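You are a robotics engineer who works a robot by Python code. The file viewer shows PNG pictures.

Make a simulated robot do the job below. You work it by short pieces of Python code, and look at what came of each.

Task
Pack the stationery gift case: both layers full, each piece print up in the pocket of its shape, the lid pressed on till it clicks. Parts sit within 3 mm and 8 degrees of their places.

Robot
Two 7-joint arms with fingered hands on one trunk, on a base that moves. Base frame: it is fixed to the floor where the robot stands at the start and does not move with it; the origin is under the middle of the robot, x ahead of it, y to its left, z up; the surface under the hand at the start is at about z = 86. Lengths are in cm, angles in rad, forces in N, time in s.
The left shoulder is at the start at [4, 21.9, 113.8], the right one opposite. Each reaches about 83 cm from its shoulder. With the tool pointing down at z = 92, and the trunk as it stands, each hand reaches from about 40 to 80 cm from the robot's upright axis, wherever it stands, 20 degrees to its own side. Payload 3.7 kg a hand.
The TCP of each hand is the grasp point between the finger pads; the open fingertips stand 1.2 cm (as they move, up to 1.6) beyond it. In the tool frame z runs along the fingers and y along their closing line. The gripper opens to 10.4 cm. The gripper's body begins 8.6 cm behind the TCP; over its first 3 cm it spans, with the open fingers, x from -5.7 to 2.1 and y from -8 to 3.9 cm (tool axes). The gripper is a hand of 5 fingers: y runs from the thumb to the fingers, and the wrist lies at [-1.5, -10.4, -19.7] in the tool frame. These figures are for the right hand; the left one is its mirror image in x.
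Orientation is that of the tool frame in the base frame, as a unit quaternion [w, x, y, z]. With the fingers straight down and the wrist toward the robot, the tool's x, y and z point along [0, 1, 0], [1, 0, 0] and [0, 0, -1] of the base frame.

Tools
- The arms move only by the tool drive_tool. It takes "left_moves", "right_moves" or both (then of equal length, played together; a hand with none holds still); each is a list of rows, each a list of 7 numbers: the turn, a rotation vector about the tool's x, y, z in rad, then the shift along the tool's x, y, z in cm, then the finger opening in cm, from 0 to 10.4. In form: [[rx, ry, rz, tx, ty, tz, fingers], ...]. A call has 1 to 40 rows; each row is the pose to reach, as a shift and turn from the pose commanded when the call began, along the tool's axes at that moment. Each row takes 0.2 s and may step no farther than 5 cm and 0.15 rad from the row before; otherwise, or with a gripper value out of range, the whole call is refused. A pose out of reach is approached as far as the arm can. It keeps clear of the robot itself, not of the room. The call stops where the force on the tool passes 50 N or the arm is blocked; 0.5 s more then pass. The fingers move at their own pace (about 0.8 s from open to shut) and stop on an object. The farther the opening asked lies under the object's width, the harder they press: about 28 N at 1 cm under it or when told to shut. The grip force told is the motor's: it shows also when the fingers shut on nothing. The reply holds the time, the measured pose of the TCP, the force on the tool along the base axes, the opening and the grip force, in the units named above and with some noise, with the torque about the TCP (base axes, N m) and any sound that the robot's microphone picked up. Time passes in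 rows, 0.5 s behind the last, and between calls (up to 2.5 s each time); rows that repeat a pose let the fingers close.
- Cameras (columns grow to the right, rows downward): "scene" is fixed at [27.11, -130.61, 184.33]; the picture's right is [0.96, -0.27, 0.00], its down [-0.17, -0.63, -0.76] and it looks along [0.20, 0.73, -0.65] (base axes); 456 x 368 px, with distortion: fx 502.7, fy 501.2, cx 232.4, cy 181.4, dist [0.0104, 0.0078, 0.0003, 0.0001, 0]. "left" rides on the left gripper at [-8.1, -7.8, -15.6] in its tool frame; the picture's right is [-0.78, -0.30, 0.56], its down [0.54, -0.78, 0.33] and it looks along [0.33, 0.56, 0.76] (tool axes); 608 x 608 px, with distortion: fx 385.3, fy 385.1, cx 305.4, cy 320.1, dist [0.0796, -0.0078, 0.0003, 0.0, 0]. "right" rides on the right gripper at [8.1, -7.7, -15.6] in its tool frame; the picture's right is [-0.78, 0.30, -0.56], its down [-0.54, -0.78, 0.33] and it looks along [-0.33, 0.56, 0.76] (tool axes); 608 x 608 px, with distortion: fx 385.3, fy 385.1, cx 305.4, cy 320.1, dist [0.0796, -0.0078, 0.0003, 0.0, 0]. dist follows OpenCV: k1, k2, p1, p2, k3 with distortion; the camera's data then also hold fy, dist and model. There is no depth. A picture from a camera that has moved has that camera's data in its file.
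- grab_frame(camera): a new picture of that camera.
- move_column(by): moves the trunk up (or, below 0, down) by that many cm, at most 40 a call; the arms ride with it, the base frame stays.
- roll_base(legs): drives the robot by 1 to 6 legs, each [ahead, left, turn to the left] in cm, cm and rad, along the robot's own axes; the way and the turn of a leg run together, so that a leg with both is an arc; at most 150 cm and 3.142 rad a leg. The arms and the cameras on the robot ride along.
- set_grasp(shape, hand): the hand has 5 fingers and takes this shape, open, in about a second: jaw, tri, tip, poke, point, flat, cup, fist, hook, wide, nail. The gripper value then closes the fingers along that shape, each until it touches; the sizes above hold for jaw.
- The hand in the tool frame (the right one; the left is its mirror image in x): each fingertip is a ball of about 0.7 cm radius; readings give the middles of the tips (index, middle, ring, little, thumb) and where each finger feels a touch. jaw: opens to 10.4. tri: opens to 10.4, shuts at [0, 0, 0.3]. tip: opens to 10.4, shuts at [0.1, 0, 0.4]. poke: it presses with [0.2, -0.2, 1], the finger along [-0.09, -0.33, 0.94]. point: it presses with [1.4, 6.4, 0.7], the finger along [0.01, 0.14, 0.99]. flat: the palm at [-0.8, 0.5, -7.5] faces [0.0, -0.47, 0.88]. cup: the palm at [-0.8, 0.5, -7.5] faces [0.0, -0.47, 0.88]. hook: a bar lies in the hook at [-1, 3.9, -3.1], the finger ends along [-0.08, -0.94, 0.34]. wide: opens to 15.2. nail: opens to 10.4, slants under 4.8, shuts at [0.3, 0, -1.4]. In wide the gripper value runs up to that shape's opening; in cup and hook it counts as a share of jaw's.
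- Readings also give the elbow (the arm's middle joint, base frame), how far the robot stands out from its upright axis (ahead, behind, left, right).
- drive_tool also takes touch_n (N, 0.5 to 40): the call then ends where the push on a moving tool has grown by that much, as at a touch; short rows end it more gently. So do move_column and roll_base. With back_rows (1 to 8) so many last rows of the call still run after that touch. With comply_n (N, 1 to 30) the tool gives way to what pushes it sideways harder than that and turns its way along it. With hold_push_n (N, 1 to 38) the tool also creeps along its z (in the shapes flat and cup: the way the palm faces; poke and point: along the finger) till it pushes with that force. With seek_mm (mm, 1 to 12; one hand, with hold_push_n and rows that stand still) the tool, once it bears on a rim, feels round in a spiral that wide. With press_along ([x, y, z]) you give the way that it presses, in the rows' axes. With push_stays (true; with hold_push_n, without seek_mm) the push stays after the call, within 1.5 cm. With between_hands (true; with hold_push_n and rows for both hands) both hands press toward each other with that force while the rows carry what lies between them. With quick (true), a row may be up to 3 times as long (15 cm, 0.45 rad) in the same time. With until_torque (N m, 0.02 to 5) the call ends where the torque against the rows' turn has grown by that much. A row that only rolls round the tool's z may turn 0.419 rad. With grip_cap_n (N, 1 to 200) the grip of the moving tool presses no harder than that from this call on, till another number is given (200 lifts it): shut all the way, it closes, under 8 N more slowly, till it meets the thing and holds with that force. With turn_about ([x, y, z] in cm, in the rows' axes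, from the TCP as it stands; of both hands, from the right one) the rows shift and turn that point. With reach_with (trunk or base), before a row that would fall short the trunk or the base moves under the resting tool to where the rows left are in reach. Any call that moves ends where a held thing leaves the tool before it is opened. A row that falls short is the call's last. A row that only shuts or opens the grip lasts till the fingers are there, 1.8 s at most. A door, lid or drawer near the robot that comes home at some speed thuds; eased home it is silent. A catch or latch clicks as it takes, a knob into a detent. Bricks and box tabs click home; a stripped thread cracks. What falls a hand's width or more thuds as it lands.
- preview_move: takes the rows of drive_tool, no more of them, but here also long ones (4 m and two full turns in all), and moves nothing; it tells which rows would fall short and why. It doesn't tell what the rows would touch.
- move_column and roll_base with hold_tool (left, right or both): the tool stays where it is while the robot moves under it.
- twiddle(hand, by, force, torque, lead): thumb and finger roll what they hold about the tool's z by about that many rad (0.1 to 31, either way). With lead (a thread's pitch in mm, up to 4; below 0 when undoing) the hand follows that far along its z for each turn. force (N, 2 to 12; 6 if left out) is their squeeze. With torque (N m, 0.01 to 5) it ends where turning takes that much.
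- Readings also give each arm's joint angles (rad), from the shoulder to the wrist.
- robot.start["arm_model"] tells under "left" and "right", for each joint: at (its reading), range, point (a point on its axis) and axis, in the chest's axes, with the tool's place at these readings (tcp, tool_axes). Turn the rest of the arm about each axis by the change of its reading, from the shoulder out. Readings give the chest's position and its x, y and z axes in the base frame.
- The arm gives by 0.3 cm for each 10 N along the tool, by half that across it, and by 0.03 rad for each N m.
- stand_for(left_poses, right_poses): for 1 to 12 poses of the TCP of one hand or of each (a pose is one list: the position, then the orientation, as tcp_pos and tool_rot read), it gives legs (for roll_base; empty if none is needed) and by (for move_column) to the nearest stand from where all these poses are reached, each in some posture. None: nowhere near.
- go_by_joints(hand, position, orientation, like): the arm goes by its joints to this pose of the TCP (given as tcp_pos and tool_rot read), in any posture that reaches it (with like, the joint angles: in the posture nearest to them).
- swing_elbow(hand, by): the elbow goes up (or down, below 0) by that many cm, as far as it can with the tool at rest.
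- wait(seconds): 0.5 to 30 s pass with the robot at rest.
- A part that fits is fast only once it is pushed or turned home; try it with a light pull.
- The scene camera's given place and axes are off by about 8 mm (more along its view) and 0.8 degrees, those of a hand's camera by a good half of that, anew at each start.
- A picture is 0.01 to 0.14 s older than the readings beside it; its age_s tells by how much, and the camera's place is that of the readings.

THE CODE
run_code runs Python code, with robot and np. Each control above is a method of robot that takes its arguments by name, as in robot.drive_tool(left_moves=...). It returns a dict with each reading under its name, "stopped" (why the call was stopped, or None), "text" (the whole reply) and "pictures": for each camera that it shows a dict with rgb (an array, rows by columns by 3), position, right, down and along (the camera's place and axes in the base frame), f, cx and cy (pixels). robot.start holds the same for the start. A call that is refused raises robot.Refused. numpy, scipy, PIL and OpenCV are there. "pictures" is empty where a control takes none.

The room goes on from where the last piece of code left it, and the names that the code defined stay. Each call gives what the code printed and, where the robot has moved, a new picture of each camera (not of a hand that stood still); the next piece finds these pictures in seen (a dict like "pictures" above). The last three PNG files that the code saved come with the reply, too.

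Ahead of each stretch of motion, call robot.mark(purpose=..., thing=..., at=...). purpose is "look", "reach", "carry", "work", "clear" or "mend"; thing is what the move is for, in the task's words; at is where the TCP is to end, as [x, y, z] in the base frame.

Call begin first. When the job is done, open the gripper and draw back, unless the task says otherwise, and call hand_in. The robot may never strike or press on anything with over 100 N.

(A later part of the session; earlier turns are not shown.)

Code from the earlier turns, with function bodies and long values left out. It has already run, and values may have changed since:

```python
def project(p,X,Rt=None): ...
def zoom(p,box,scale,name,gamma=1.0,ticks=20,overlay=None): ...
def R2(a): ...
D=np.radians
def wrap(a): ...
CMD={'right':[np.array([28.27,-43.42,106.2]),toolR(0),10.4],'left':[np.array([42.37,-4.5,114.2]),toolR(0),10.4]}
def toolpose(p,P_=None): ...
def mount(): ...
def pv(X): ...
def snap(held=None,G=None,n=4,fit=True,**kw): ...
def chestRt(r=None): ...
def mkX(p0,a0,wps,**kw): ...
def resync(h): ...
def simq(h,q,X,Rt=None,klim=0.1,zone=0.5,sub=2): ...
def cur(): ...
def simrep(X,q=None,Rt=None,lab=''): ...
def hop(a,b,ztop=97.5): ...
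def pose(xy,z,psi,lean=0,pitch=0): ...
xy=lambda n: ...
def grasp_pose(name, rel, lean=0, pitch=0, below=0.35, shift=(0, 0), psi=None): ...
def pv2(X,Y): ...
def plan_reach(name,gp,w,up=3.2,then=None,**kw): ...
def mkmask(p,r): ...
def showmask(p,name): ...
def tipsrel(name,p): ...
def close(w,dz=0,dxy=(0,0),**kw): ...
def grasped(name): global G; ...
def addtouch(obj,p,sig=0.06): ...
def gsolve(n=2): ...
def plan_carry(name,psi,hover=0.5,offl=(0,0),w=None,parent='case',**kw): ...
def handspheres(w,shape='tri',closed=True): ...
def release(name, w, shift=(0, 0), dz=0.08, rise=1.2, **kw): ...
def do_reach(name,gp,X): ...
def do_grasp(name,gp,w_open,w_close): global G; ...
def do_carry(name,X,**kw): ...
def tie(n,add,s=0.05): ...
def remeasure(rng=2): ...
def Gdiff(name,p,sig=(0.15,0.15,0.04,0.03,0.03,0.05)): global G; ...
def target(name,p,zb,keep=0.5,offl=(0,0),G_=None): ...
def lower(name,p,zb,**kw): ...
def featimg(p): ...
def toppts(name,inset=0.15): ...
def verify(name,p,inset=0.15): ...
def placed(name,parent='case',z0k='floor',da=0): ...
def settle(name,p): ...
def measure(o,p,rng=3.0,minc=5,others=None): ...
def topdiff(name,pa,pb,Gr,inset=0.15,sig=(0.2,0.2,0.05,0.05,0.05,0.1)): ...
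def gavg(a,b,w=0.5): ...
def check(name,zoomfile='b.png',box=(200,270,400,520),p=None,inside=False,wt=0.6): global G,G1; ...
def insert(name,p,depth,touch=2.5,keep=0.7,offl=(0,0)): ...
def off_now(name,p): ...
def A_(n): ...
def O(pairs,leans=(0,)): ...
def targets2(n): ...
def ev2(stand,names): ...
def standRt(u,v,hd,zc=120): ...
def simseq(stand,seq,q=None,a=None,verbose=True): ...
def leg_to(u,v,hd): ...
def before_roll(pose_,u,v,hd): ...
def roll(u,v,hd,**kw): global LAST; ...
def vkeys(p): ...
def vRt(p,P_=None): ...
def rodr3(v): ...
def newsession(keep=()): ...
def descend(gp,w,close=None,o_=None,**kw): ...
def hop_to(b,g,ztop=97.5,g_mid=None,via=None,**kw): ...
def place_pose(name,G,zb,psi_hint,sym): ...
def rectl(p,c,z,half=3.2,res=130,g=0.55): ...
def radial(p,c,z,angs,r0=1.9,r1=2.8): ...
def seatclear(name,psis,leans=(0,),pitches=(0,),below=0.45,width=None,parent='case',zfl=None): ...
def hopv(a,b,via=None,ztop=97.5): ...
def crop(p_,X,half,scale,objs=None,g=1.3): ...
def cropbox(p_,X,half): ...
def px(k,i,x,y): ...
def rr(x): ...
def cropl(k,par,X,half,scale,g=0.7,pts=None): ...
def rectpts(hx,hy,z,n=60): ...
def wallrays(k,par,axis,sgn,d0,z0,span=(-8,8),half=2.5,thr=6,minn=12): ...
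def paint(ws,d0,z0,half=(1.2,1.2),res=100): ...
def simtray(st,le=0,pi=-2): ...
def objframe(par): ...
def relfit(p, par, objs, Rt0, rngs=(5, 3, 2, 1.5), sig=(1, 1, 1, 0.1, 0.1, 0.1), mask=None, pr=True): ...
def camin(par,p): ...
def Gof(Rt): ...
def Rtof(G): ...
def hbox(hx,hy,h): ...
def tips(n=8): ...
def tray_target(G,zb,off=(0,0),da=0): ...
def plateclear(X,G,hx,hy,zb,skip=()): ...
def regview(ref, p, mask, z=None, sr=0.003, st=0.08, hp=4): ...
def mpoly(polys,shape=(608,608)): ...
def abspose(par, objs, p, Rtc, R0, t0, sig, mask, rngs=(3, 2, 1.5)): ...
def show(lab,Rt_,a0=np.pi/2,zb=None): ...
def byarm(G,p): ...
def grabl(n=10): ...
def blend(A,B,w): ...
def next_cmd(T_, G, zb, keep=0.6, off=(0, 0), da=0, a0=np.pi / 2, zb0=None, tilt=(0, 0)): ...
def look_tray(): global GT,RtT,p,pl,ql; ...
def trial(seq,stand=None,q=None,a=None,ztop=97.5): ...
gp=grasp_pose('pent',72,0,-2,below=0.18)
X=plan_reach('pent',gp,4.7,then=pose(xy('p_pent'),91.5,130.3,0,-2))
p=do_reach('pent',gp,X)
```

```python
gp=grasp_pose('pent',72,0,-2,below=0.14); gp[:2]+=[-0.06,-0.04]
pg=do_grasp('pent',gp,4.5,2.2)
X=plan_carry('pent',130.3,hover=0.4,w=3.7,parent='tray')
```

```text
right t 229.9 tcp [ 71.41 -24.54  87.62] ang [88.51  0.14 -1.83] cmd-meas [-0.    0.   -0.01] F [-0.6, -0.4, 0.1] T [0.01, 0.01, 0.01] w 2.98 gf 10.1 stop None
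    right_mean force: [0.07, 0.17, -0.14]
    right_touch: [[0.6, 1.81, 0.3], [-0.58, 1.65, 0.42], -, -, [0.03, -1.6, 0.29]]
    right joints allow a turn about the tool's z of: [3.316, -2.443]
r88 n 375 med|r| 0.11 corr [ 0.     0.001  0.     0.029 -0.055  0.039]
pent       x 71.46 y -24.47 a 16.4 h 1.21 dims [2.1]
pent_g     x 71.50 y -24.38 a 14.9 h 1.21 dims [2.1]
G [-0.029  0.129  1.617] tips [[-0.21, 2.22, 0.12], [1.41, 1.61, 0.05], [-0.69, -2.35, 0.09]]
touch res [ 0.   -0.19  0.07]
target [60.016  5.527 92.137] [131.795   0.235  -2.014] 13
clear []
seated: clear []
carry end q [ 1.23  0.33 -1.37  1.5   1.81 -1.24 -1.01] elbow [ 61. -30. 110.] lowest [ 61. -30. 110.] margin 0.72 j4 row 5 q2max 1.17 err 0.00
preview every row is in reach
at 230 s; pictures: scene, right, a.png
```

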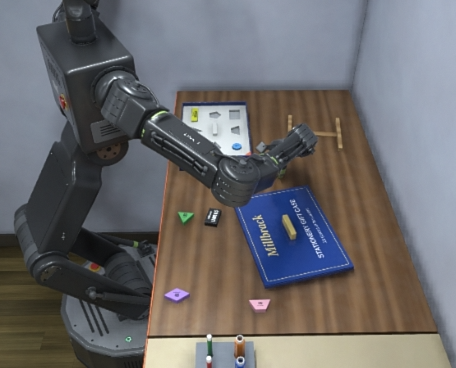

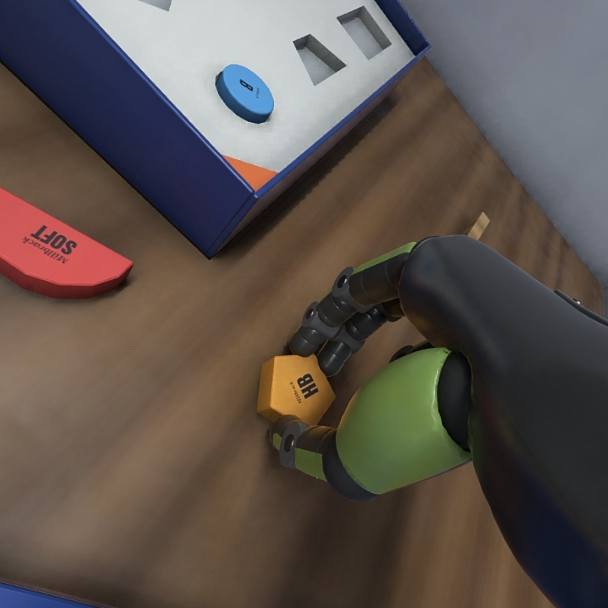

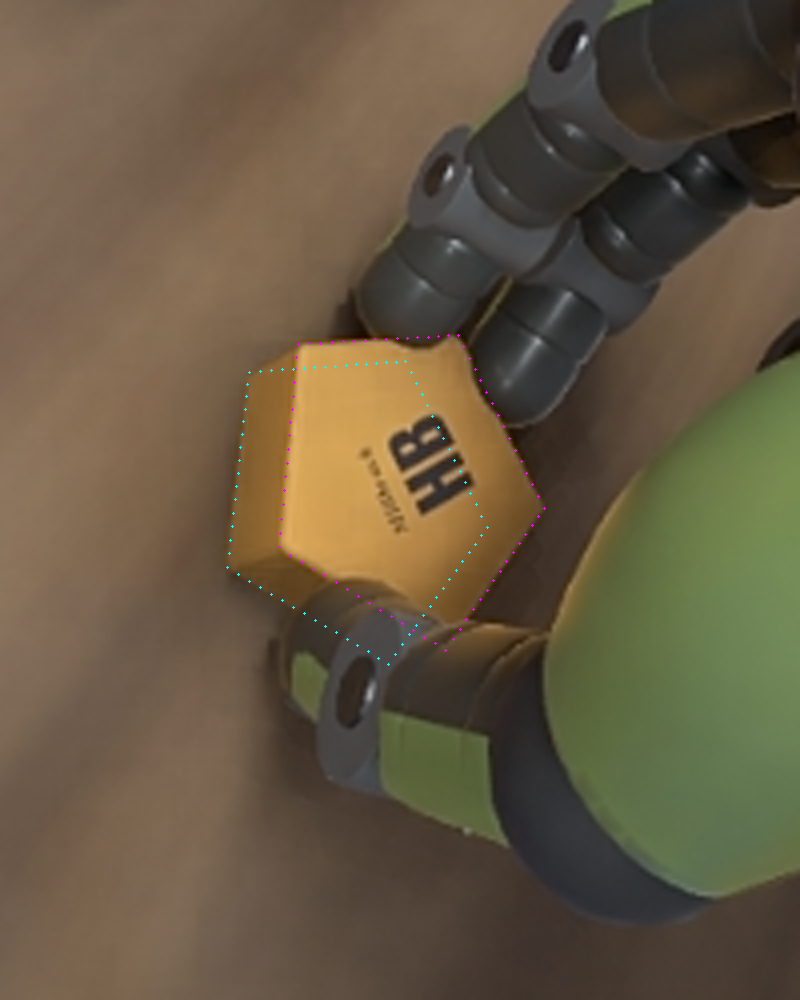

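```python
X[:,2]-=np.linspace(0,1,len(X))**3*0.08
p=do_carry('pent',X,wt=0.5)
```

```text
right t 233.1 tcp [60.17  5.72 92.17] ang [131.38   0.53  -2.16] cmd-meas [-0.15 -0.19 -0.11] F [0.0, 0.3, -0.2] T [-0.01, 0.02, -0.03] w 2.92 gf 10.0 stop None
    right_touch: [[0.54, 1.79, 0.38], [-0.6, 1.66, 0.36], -, -, [-0.13, -1.58, 0.3]]
    right joints allow a turn about the tool's z of: [3.491, -2.269]
[1.215, 0.33, -1.354, 1.503, 1.794, -1.244, -1.002] [60.9, -30.04, 110.4]
r89 n 429 med|r| 0.10 corr [-0.    -0.001  0.     0.023  0.008 -0.077]
topdiff [ 0.075 -0.046  0.009] [ 0.32 -0.04  2.84] rms 0.22
inhand pent d [-0.005  0.004 -0.002] [-0.01  0.42  0.01] n 72 med 0.14
inhand pent d [ 0.05  -0.007 -0.015] [1.22 1.08 3.09] n 68 med 0.20
   pick  case axes [0.095 0.096] z 0.43 yaw -0.32 tilt [0.27 0.05]
   print case axes [0.163 0.153] z 0.44 yaw 2.53 tilt [ 0.52 -0.15]
   edge  case axes [0.123 0.146] z 0.41 yaw 2.77 tilt [ 1.67 -0.01]
   cmd-cam [-0.121 -0.079 -0.101] [ 0.33 -0.23  0.14]
p_pent     x 8.93 y -0.01 a -90.0 h 3.96 dims [2.22]
at 233 s; pictures: scene, right, b.png
```

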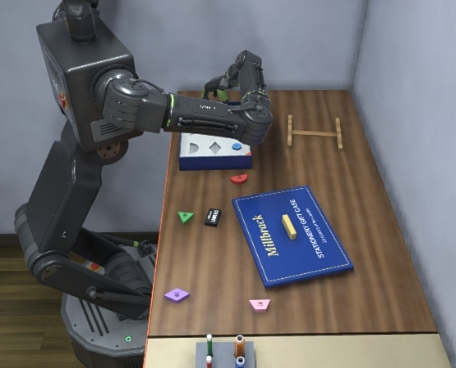

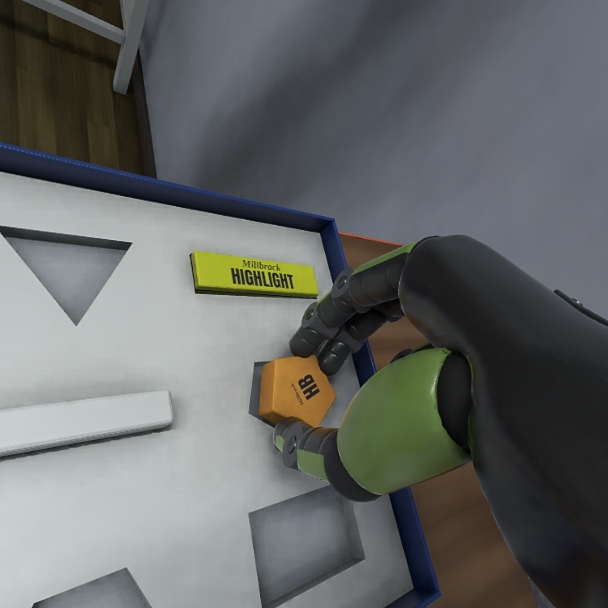

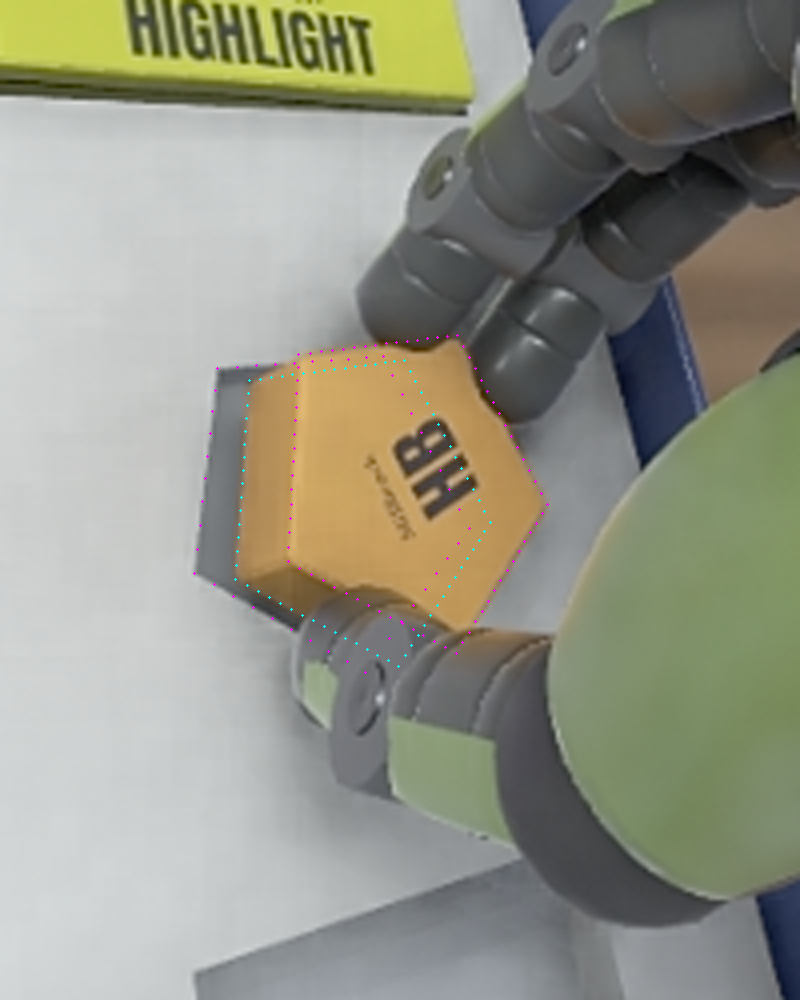

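```python
p=check('pent',p=p,wt=0.7)
lower('pent',p,0.16,keep=0.6); p=check('pent',wt=0.7)
```

```text
topdiff [ 0.075 -0.046  0.009] [ 0.32 -0.04  2.84] rms 0.22
inhand pent d [-0.005  0.004 -0.002] [-0.01  0.42  0.01] n 72 med 0.14
inhand pent d [ 0.05  -0.007 -0.015] [1.22 1.08 3.09] n 68 med 0.20
   pick  case axes [0.095 0.096] z 0.43 yaw -0.32 tilt [0.27 0.05]
   print case axes [0.163 0.153] z 0.44 yaw 2.53 tilt [ 0.52 -0.15]
   edge  case axes [0.123 0.146] z 0.41 yaw 2.77 tilt [ 1.67 -0.01]
   cmd-cam [-0.121 -0.079 -0.101] [ 0.33 -0.23  0.14]
to [59.851  5.45  91.829] [128.869  -0.111  -1.504]
right t 234.6 tcp [59.95  5.52 91.94] ang [129.05   0.26  -1.67] cmd-meas [-0.1  -0.07 -0.11] F [0.1, -0.5, 0.1] T [0.01, -0.01, 0.0] w 2.92 gf 10.3 stop None
    right_touch: [[0.47, 1.81, 0.32], [-0.68, 1.72, 0.42], -, -, [-0.13, -1.61, 0.25]]
    right joints allow a turn about the tool's z of: [3.491, -2.269]
r90 n 383 med|r| 0.10 corr [ 0.    -0.002 -0.001 -0.016  0.044 -0.062]
topdiff [ 0.052 -0.036  0.004] [0.57 0.1  2.15] rms 0.22
inhand pent d [-0.005  0.004 -0.002] [-0.01  0.42  0.01] n 72 med 0.14
inhand pent d [ 0.022 -0.006 -0.016] [1.12 1.22 2.33] n 70 med 0.20
   pick  case axes [-0.095 -0.021] z 0.17 yaw -2.77 tilt [-0.26  0.3 ]
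   print case axes [-0.043  0.015] z 0.17 yaw -0.62 tilt [0.27 0.07]
   edge  case axes [-0.076  0.002] z 0.15 yaw -0.46 tilt [1.14 0.34]
   cmd-cam [-0.053 -0.096 -0.07 ] [-0.13 -0.34  0.12]
at 235 s; pictures: scene, right, b.png
```

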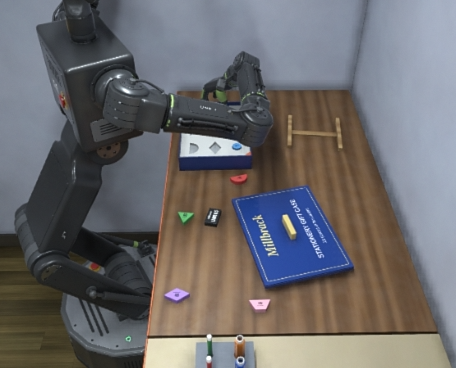

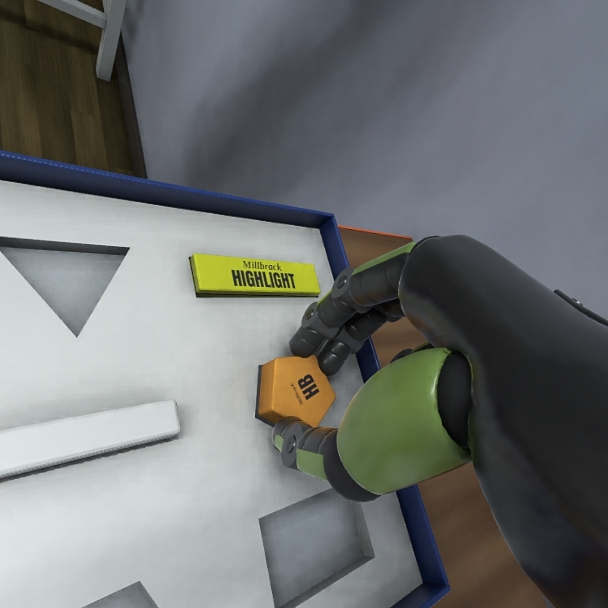

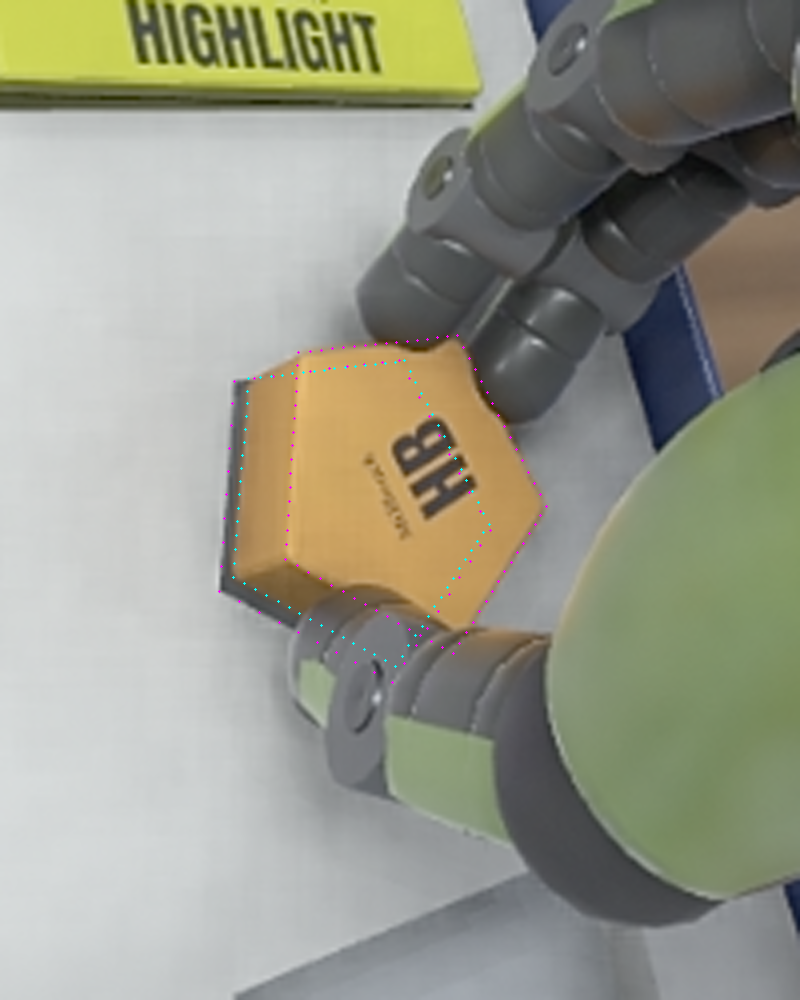

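```python
insert('pent',p,0.33,touch=6,keep=0.85); p=check('pent',inside=True)
```

```text
shift [ 0.043 -0.012] [ 0.65 -0.31  0.15] down 0.49
right t 235.7 tcp [59.83  5.49 91.3 ] ang [129.51  -0.47  -1.66] cmd-meas [ 0.06 -0.05  0.04] F [0.7, -0.5, -0.7] T [0.01, -0.02, 0.01] w 2.92 gf 9.4 stop None
    right_touch: [[0.5, 1.78, 0.36], [-0.65, 1.67, 0.48], -, -, [-0.06, -1.53, 0.28]]
    right joints allow a turn about the tool's z of: [3.491, -2.269]
r91 n 388 med|r| 0.09 corr [ 0.001 -0.    -0.     0.067 -0.019 -0.01 ]
topdiff [ 0.05  -0.036  0.007] [0.61 0.04 2.12] rms 0.22
   pick  case axes [-0.072  0.013] z -0.28 yaw -2.24 tilt [-0.81 -0.04]
   print case axes [-0.021  0.048] z -0.27 yaw -0.12 tilt [-0.28 -0.33]
   cmd-cam [-0.026 -0.126 -0.105] [-0.01 -0.01  0.17]
at 236 s; pictures: scene, right, b.png
```

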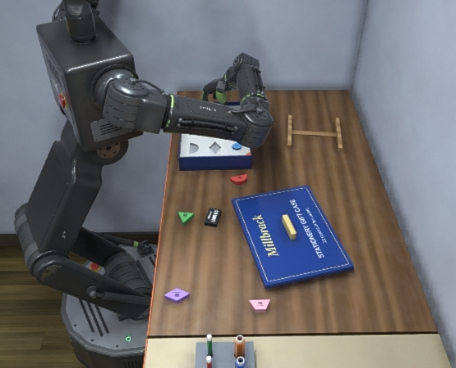

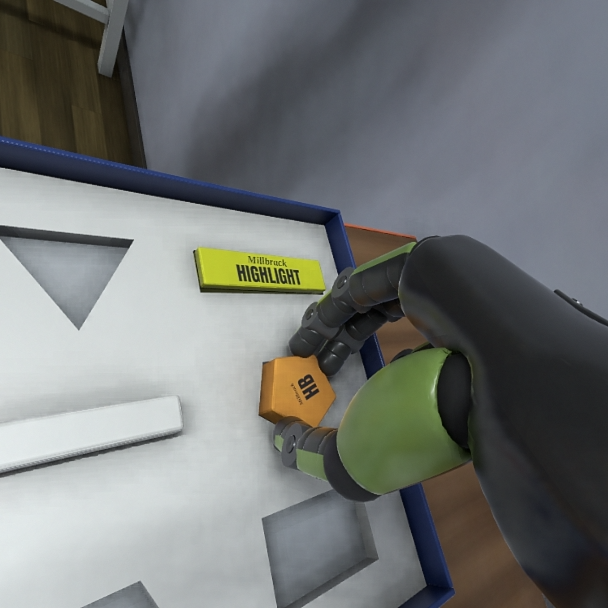

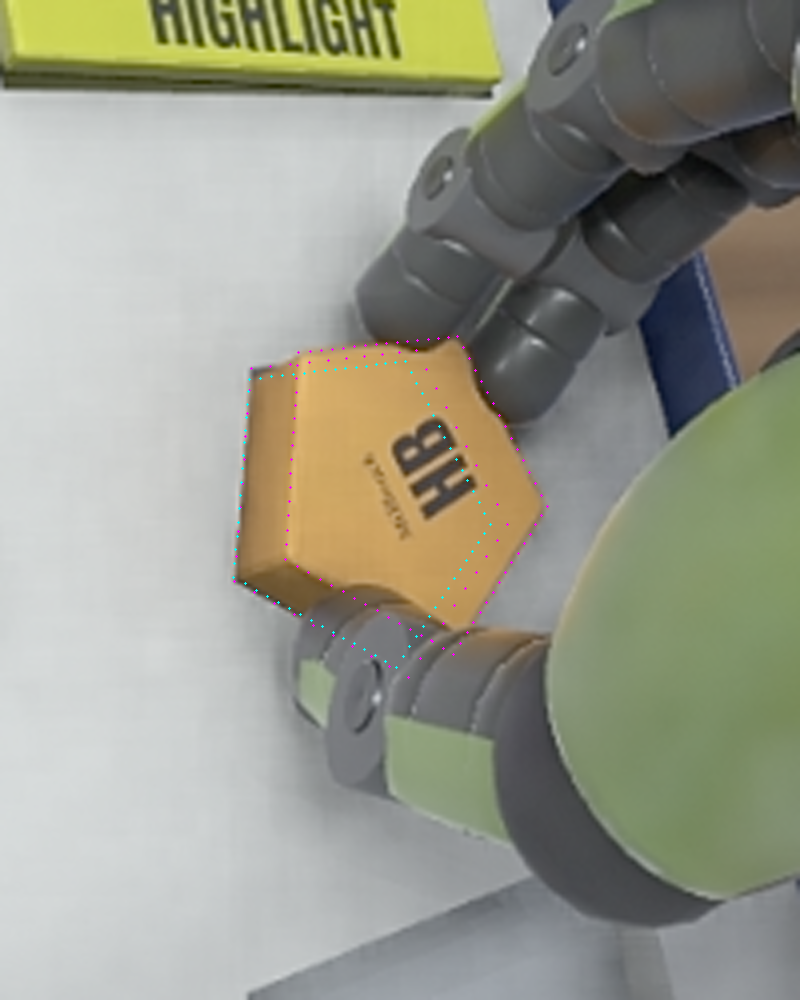

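```python
release('pent',4.1,rise=2.0,dz=-0.03,parent='tray',z0k='tfloor'); p=snap(); settle('pent',p)
gp=grasp_pose('half',180,0,-2,below=0.22); gp[3]=wrap(gp[3]); print(np.degrees(gp[3:]))
X=plan_reach('half',gp,3.9,then=pose(xy('p_half'),91.5,166.2,0,-2))
```

```text
right t 237.6 tcp [59.91  5.59 93.38] ang [129.51  -0.47  -1.66] cmd-meas [-0.02 -0.15 -0.07] F [0.0, 0.0, 0.2] T [-0.01, 0.0, 0.02] w 4.06 gf 0.0 stop None
    right joints allow a turn about the tool's z of: [3.491, -2.269]
r92 n 389 med|r| 0.09 corr [ 0.001 -0.001 -0.     0.024  0.037 -0.018]
verify pent xyz [-0.03 -0.03 -0.01] tilt,yaw [0.4 0.4 0.9] rms 0.32
pent@      x 8.91 y -0.02 a -17.3 h 1.22 dims [2.1]
p_pent     x 8.93 y -0.01 a -90.0 h 3.96 dims [2.22]
[91.811  0.    -2.   ]
clear [('case', (0.25, 13.0, [-0.8, 4.7, -3.4])), ('half', (0.65, 13.0, [-0.8, 2.6, 0.4])), ('tray', (0.81, 13.0, [-0.8, 4.5, -2.9])), ('pent@', (1.8, 0.0, [-0.8, 2.8, 0.4]))]
reach end q [ 0.98  1.44 -1.32  2.12  1.87 -0.83 -0.93] elbow [ 43. -58. 118.] lowest [ 61. -31. 112.] margin 0.35 j4 row 8 q2max 1.45 err 0.00
carry end q [ 1.13  0.67 -1.39  2.02  1.89 -1.47 -1.36] elbow [ 58. -41. 110.] lowest [ 58. -41. 110.] margin 0.34 j4 row 4 q2max 1.43 err 0.00
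preview every row is in reach
at 238 s; pictures: scene, right, b.png
```

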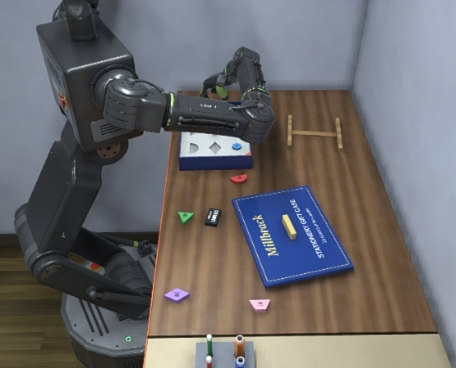

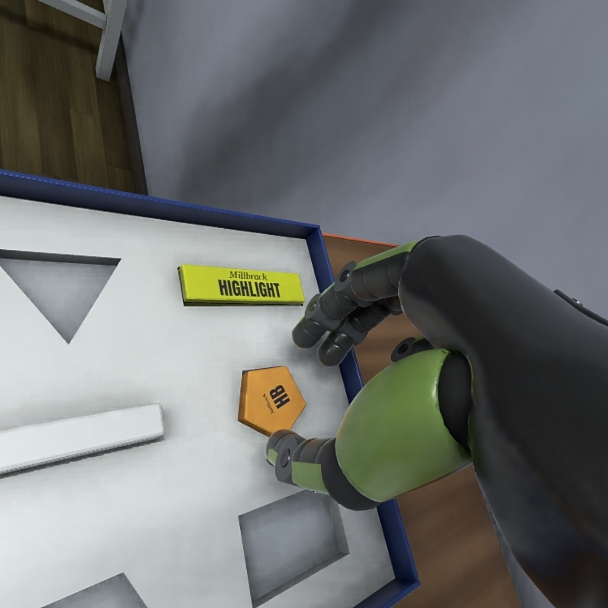

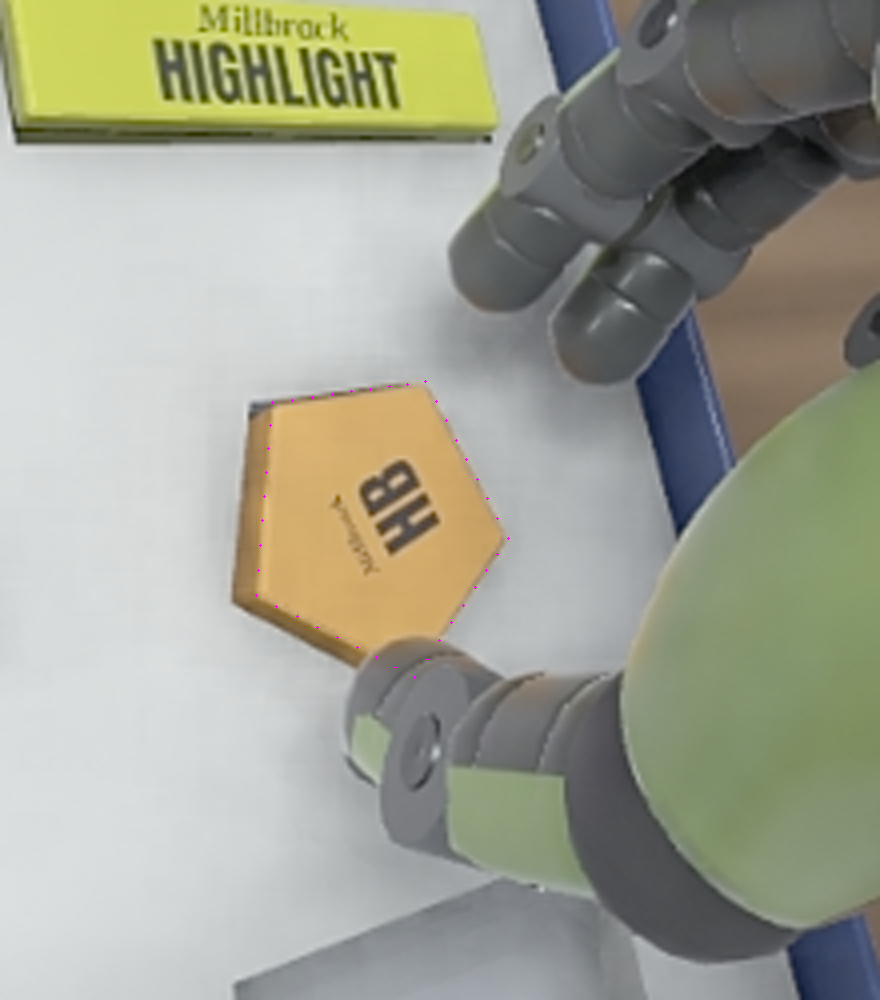

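```python
def gp_half():
    g=grasp_pose('half',180,0,-4,below=0.22,shift=(0.15,0)); g[3]=wrap(g[3]); return g
gp=gp_half()
X=plan_reach('half',gp,3.6,then=pose(xy('p_half'),91.5,166.2,0,-4))
p=do_reach('half',gp,X); print(CMD['right'][0]-toolpose(p)[0])
Sp=handspheres(3.6,'tri'); zoom(p,(180,200,430,520),3.5,'b.png',0.7,0,[(project(p,Sp[:,:3],mount()),(255,0,0))])
```

```text
clear [('half', (0.34, 13.0, [-0.8, 2.5, 0.4])), ('case', (0.66, 13.0, [-0.8, 4.6, -3.4])), ('tray', (1.23, 13.0, [-0.8, 4.4, -2.9])), ('pent@', (1.8, 0.0, [-0.8, 2.8, 0.4]))]
reach end q [ 0.95  1.45 -1.3   2.11  1.93 -0.81 -1.  ] elbow [ 43. -58. 118.] lowest [ 61. -31. 112.] margin 0.36 j4 row 8 q2max 1.46 err 0.00
carry end q [ 1.12  0.68 -1.38  2.    1.91 -1.48 -1.39] elbow [ 58. -41. 110.] lowest [ 58. -41. 110.] margin 0.36 j4 row 4 q2max 1.45 err 0.00
preview every row is in reach
right t 241.3 tcp [ 59.57 -24.92  90.94] ang [91.73  0.17 -4.02] cmd-meas [ 0.1   0.14 -0.17] F [-0.7, 0.4, -0.1] T [0.04, 0.05, 0.01] w 3.6 gf 0.0 stop None
    right joints allow a turn about the tool's z of: [0.524, -2.967]
[0.916, 1.452, -1.25, 2.124, 1.918, -0.826, -0.963] [42.95, -58.16, 117.59]
r93 n 422 med|r| 0.13 corr [ 0.001  0.001  0.002 -0.069 -0.005 -0.068]
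half       x 59.68 y -24.57 a -88.2 h 1.25 dims [5.13 2.55]
[ 0.029 -0.069 -0.138]
at 241 s; pictures: scene, right, a.png, b.png
```

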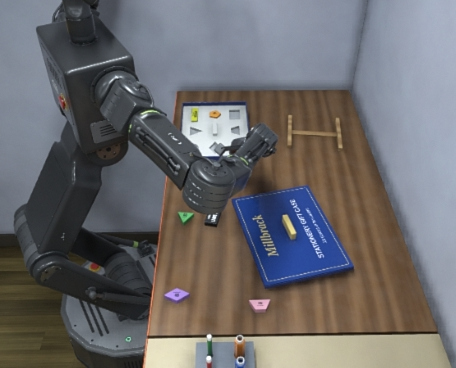

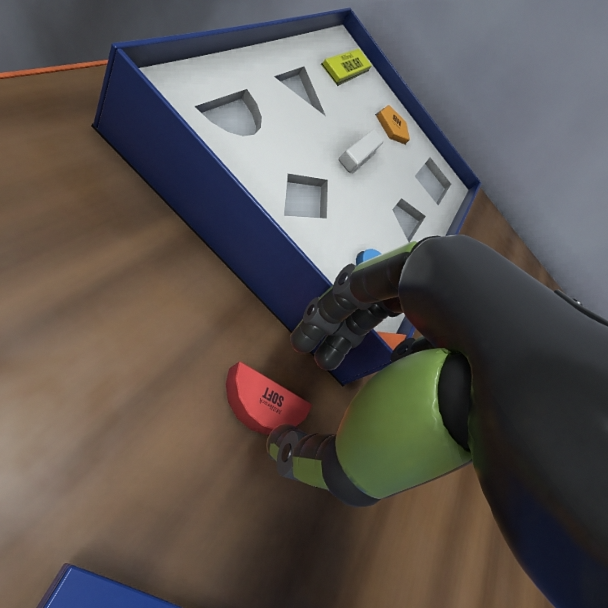

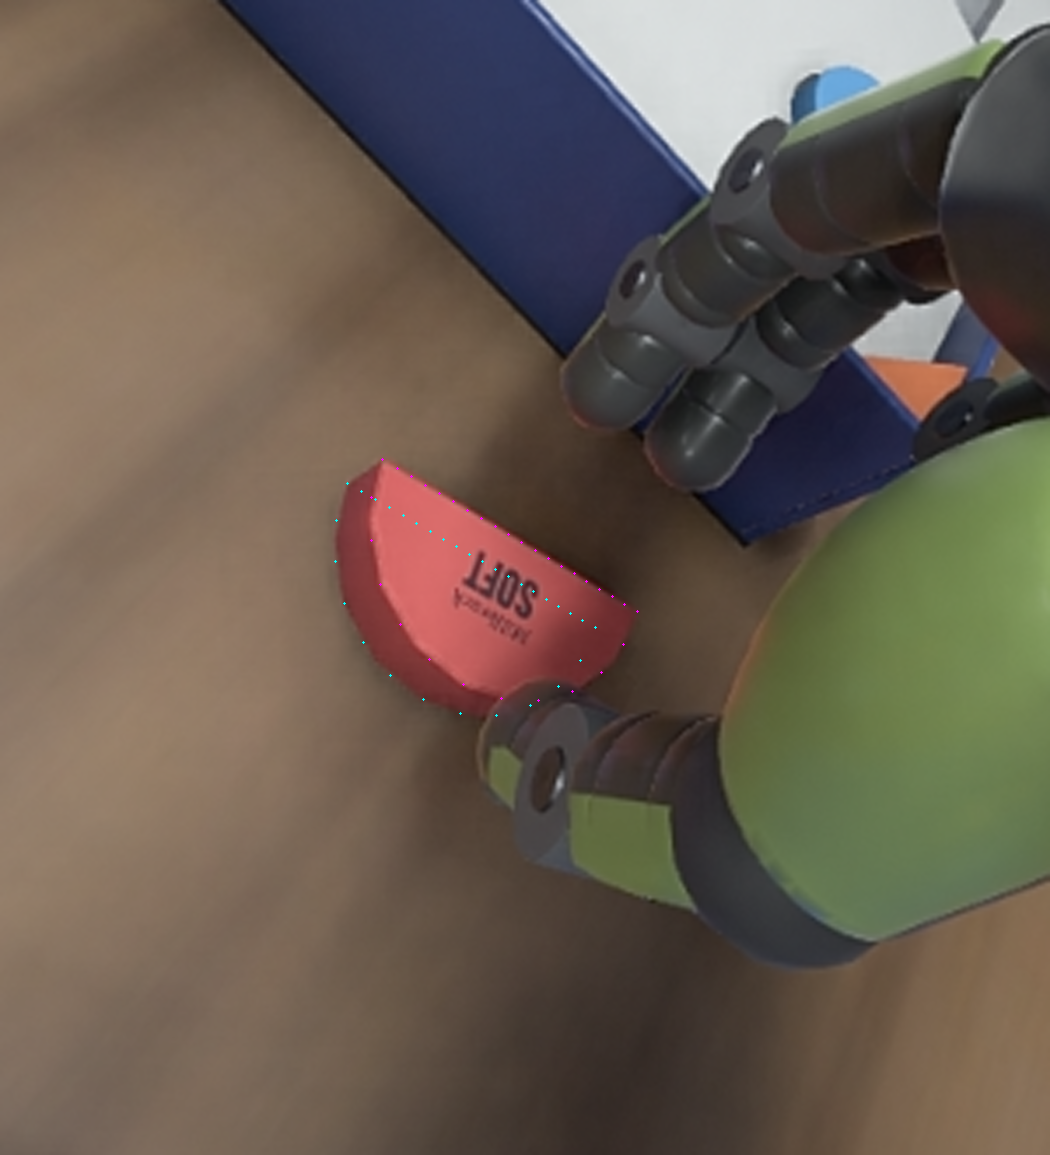

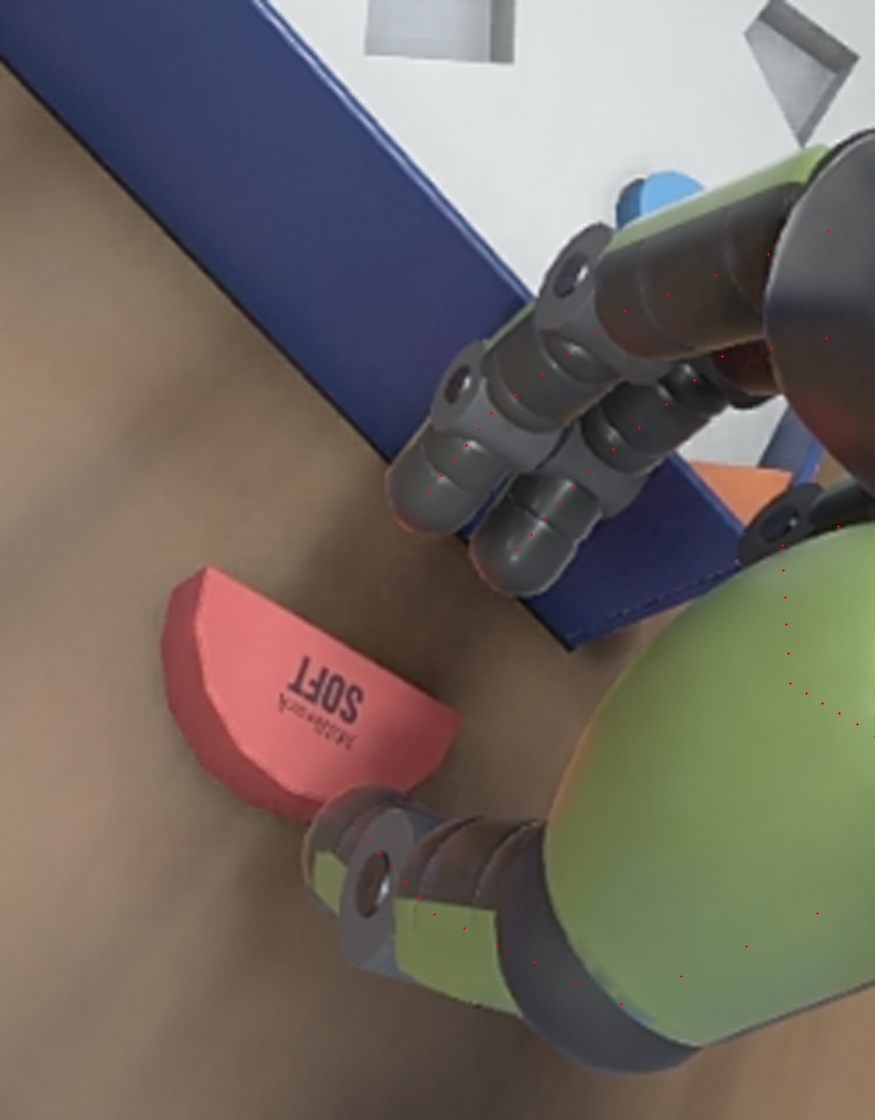

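```python
gp=gp_half()
pg=do_grasp('half',gp,3.5,1.4)
X=plan_carry('half',166.2,hover=0.35,w=2.9,parent='tray')
```

```text
right t 243.8 tcp [ 59.77 -24.76  87.66] ang [91.73  0.17 -4.02] cmd-meas [-0.08 -0.02 -0.08] F [0.2, -0.5, 0.3] T [0.01, -0.05, 0.02] w 2.32 gf 9.9 stop None
    right_mean force: [-0.22, 0.08, -0.05]
    right_touch: [[0.77, 1.37, 0.39], [-0.78, 1.27, 0.37], -, -, [0.15, -1.13, 0.34]]
    right joints allow a turn about the tool's z of: [0.349, -2.967]
r94 n 399 med|r| 0.14 corr [ 0.     0.     0.     0.031 -0.06  -0.03 ]
half       x 59.68 y -24.58 a -88.2 h 1.25 dims [5.13 2.55]
half_g     x 59.70 y -24.68 a -91.0 h 1.25 dims [5.13 2.55]
G [0.057 0.001 1.52 ] tips [[-1.86, -0.84, 0.01], [-1.8, 0.88, 0.01], [1.89, 0.06, -0.07]]
touch res [-0.02 -0.05 -0.05]
target [ 49.536 -10.112  92.013] [168.868   0.116  -4.056] 15
clear [('case', (0.91, 0.2, [-0.8, 4.3, -3.4]))]
seated: clear [('case', (0.77, 1.0, [-0.8, 3.2, -0.9]))]
carry end q [ 1.11  0.64 -1.34  1.98  1.92 -1.55 -1.4 ] elbow [ 58. -40. 109.] lowest [ 58. -40. 109.] margin 0.37 j4 row 3 q2max 1.44 err 0.00
preview every row is in reach
at 244 s; pictures: scene, right, a.png
```

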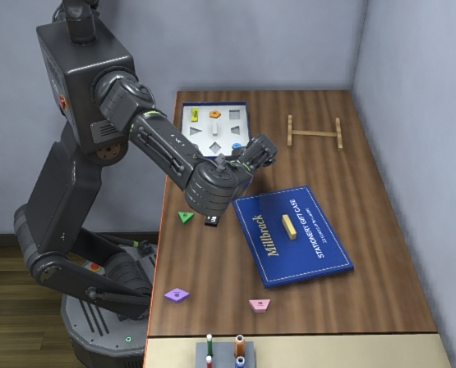

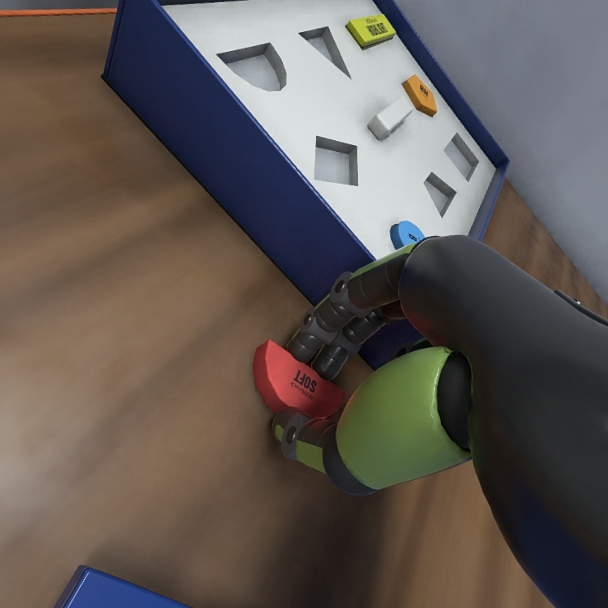

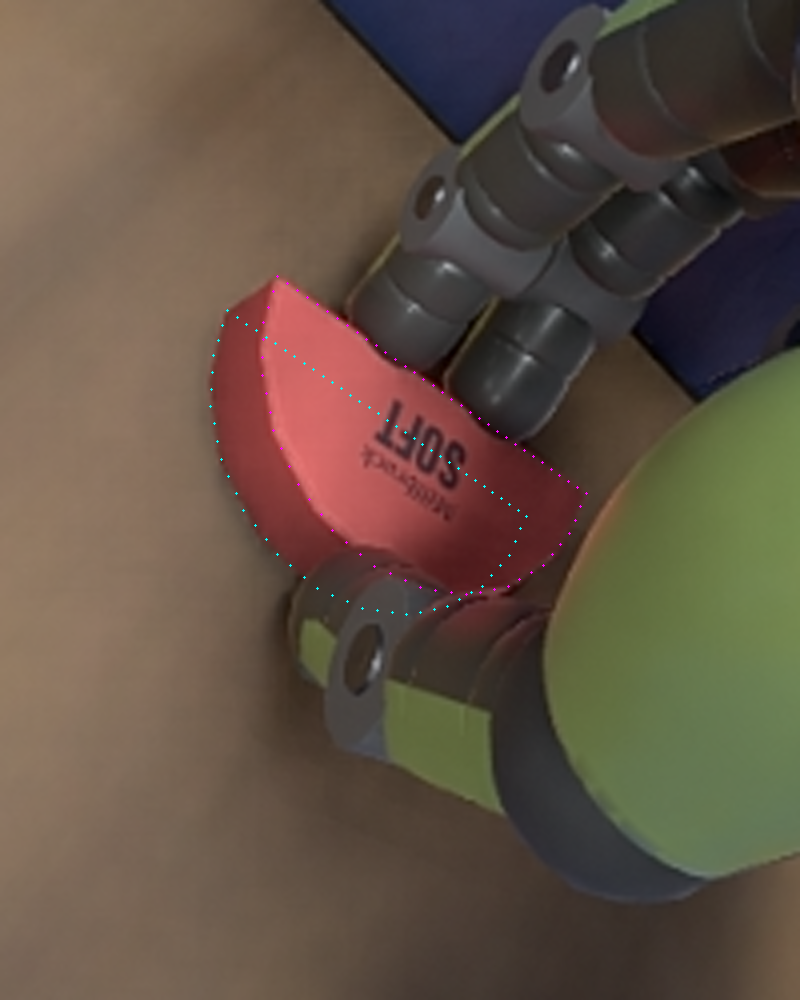

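```python
p=do_carry('half',X,wt=0.7)
```

```text
right t 247.3 tcp [ 49.51 -10.13  92.28] ang [168.63   0.18  -4.3 ] cmd-meas [ 0.03  0.02 -0.27] F [-1.0, -0.1, -0.2] T [0.01, 0.01, 0.03] w 2.23 gf 9.4 stop None
    right_touch: [[0.91, 1.45, 0.33], [-0.87, 1.39, 0.45], -, -, [0.07, -1.26, 0.25]]
    right joints allow a turn about the tool's z of: [1.571, -2.443]
[1.134, 0.646, -1.363, 1.991, 1.937, -1.525, -1.389] [58.39, -40.05, 109.59]
r95 n 209 med|r| 0.08 corr [ 0.    -0.     0.    -0.036 -0.017  0.027]
topdiff [ 0.043 -0.005 -0.019] [-1.99 -0.96  0.84] rms 0.45
inhand half d [ 0.008 -0.002  0.01 ] [ 0.04 -0.09  0.  ] n 64 med 0.22
inhand half d [ 0.022 -0.01   0.004] [-0.92  0.19  0.56] n 64 med 0.17
   pick  case axes [-0.086  0.127] z 0.51 yaw -0.24 tilt [0.22 0.03]
   print case axes [-0.043  0.122] z 0.49 yaw 0.63 tilt [-0.24  2.19]
   edge  case axes [-0.073  0.119] z 0.50 yaw 0.32 tilt [0.72 0.89]
   cmd-cam [ 0.046 -0.146 -0.16 ] [ 0.23 -0.07  0.21]
p_half     x -8.93 y 6.40 a -90.0 h 3.95 dims [5.4  2.78]
at 247 s; pictures: scene, right, b.png
```

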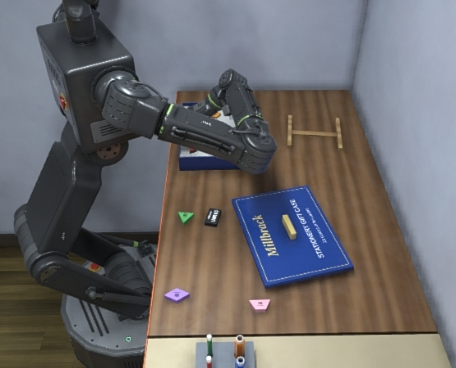

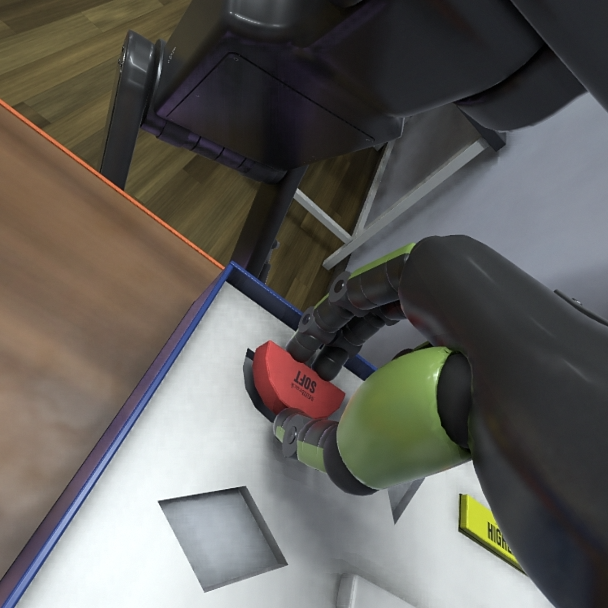

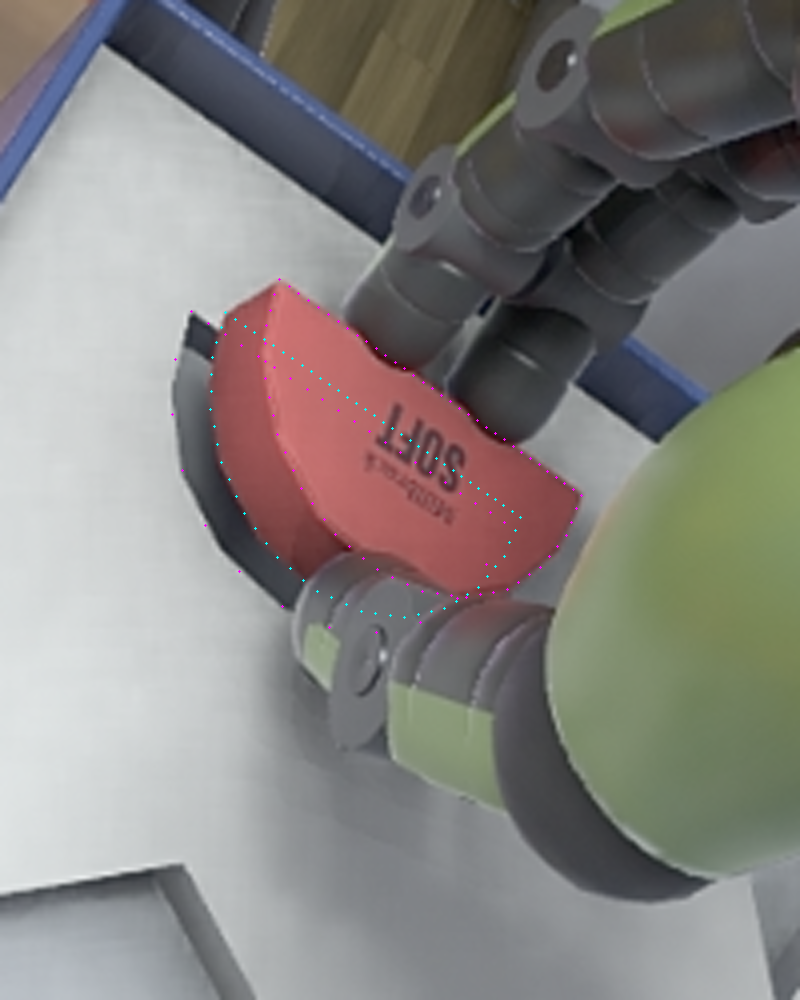

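```python
p=check('half',p=p,wt=0.2)
lower('half',p,0.16,keep=0.7); p=check('half',wt=0.2)
```

```text
topdiff [ 0.043 -0.005 -0.019] [-1.99 -0.96  0.84] rms 0.45
inhand half d [ 0.008 -0.002  0.01 ] [ 0.04 -0.09  0.  ] n 64 med 0.22
inhand half d [ 0.022 -0.01   0.004] [-0.92  0.19  0.56] n 64 med 0.17
   pick  case axes [-0.086  0.127] z 0.51 yaw -0.24 tilt [0.22 0.03]
   print case axes [-0.043  0.122] z 0.49 yaw 0.63 tilt [-0.24  2.19]
   edge  case axes [-0.073  0.119] z 0.50 yaw 0.32 tilt [0.72 0.89]
   cmd-cam [ 0.046 -0.146 -0.16 ] [ 0.23 -0.07  0.21]
to [ 49.545 -10.232  91.723] [168.258  -1.045  -3.975]
right t 248.2 tcp [ 49.62 -10.14  91.8 ] ang [167.95  -0.88  -4.  ] cmd-meas [-0.07 -0.09 -0.08] F [-0.1, -0.1, -0.3] T [0.04, -0.01, 0.0] w 2.23 gf 9.7 stop None
    right_touch: [[0.95, 1.32, 0.25], [-0.81, 1.34, 0.41], -, -, [0.04, -1.28, 0.28]]
    right joints allow a turn about the tool's z of: [1.571, -2.443]
r96 n 181 med|r| 0.06 corr [-0.001 -0.001 -0.     0.013  0.07   0.015]
topdiff [ 0.038 -0.027 -0.034] [-1.94 -0.77  0.13] rms 0.44
inhand half d [ 0.008 -0.002  0.01 ] [ 0.04 -0.09 -0.  ] n 63 med 0.22
inhand half d [ 0.017 -0.045 -0.001] [-1.    0.43 -0.46] n 62 med 0.18
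   pick  case axes [0.113 0.091] z 0.22 yaw -0.76 tilt [-0.29 -1.09]
   print case axes [0.151 0.064] z 0.19 yaw -0.64 tilt [-0.55  0.97]
   edge  case axes [0.121 0.048] z 0.21 yaw -1.21 tilt [ 0.48 -0.23]
   cmd-cam [-0.114 -0.15  -0.166] [ 0.15 -0.03  0.02]
at 248 s; pictures: scene, b.png
```

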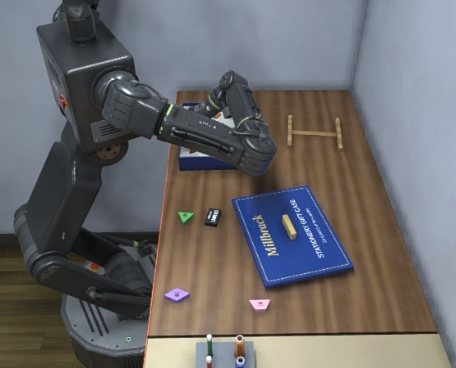

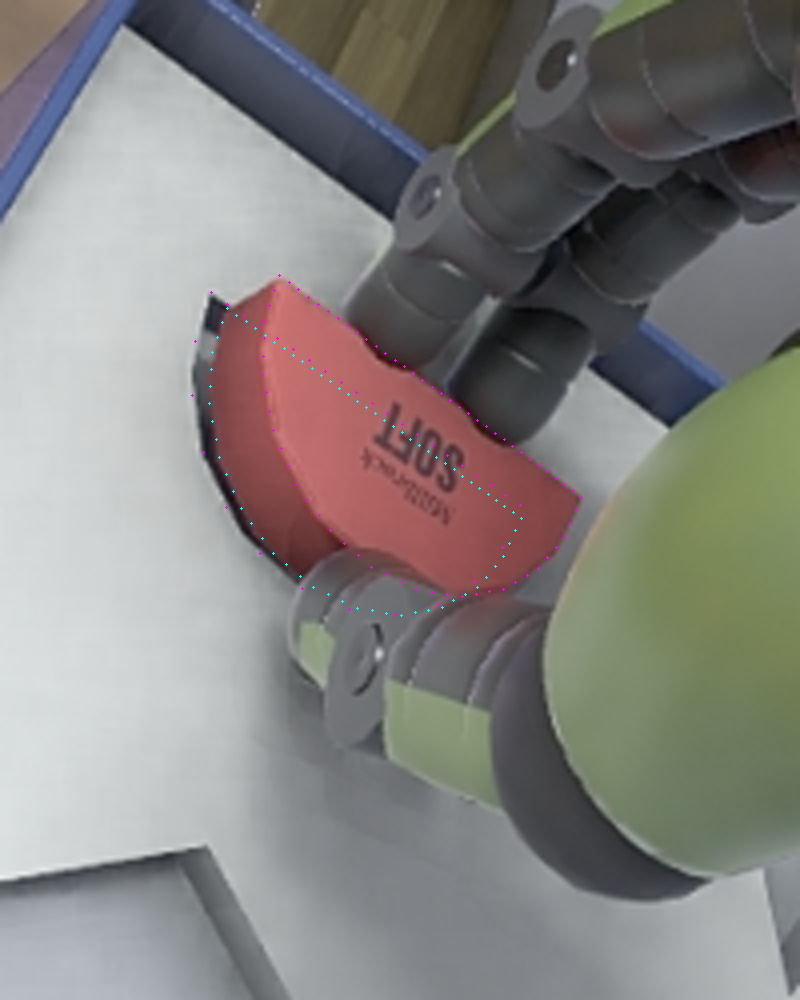

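```python
insert('half',p,0.22,touch=6,keep=0.85,offl=(0.025,0)); p=check('half',inside=True)
```

```text
shift [-0.102 -0.002] [ 1.02 -0.05  0.25] down 0.4
right t 249.3 tcp [ 49.62 -10.12  91.44] ang [169.26  -1.05  -3.6 ] cmd-meas [-0.18 -0.11 -0.12] F [-0.8, -0.2, -0.3] T [0.0, 0.0, 0.01] w 2.23 gf 10.3 stop None
    right_touch: [[0.89, 1.4, 0.4], [-0.83, 1.28, 0.31], -, -, [0.12, -1.28, 0.25]]
    right joints allow a turn about the tool's z of: [1.571, -2.443]
r97 n 184 med|r| 0.06 corr [-0.     0.001 -0.001  0.002 -0.033 -0.104]
topdiff [ 0.025 -0.016 -0.029] [-1.37 -0.34  0.08] rms 0.39
   pick  case axes [0.029 0.102] z -0.22 yaw 0.50 tilt [-0.59 -1.11]
   print case axes [0.054 0.086] z -0.25 yaw 0.58 tilt [-0.61  0.3 ]
   cmd-cam [-0.128 -0.187 -0.125] [-0.1  -0.01 -0.04]
at 249 s; pictures: scene, right, b.png
```

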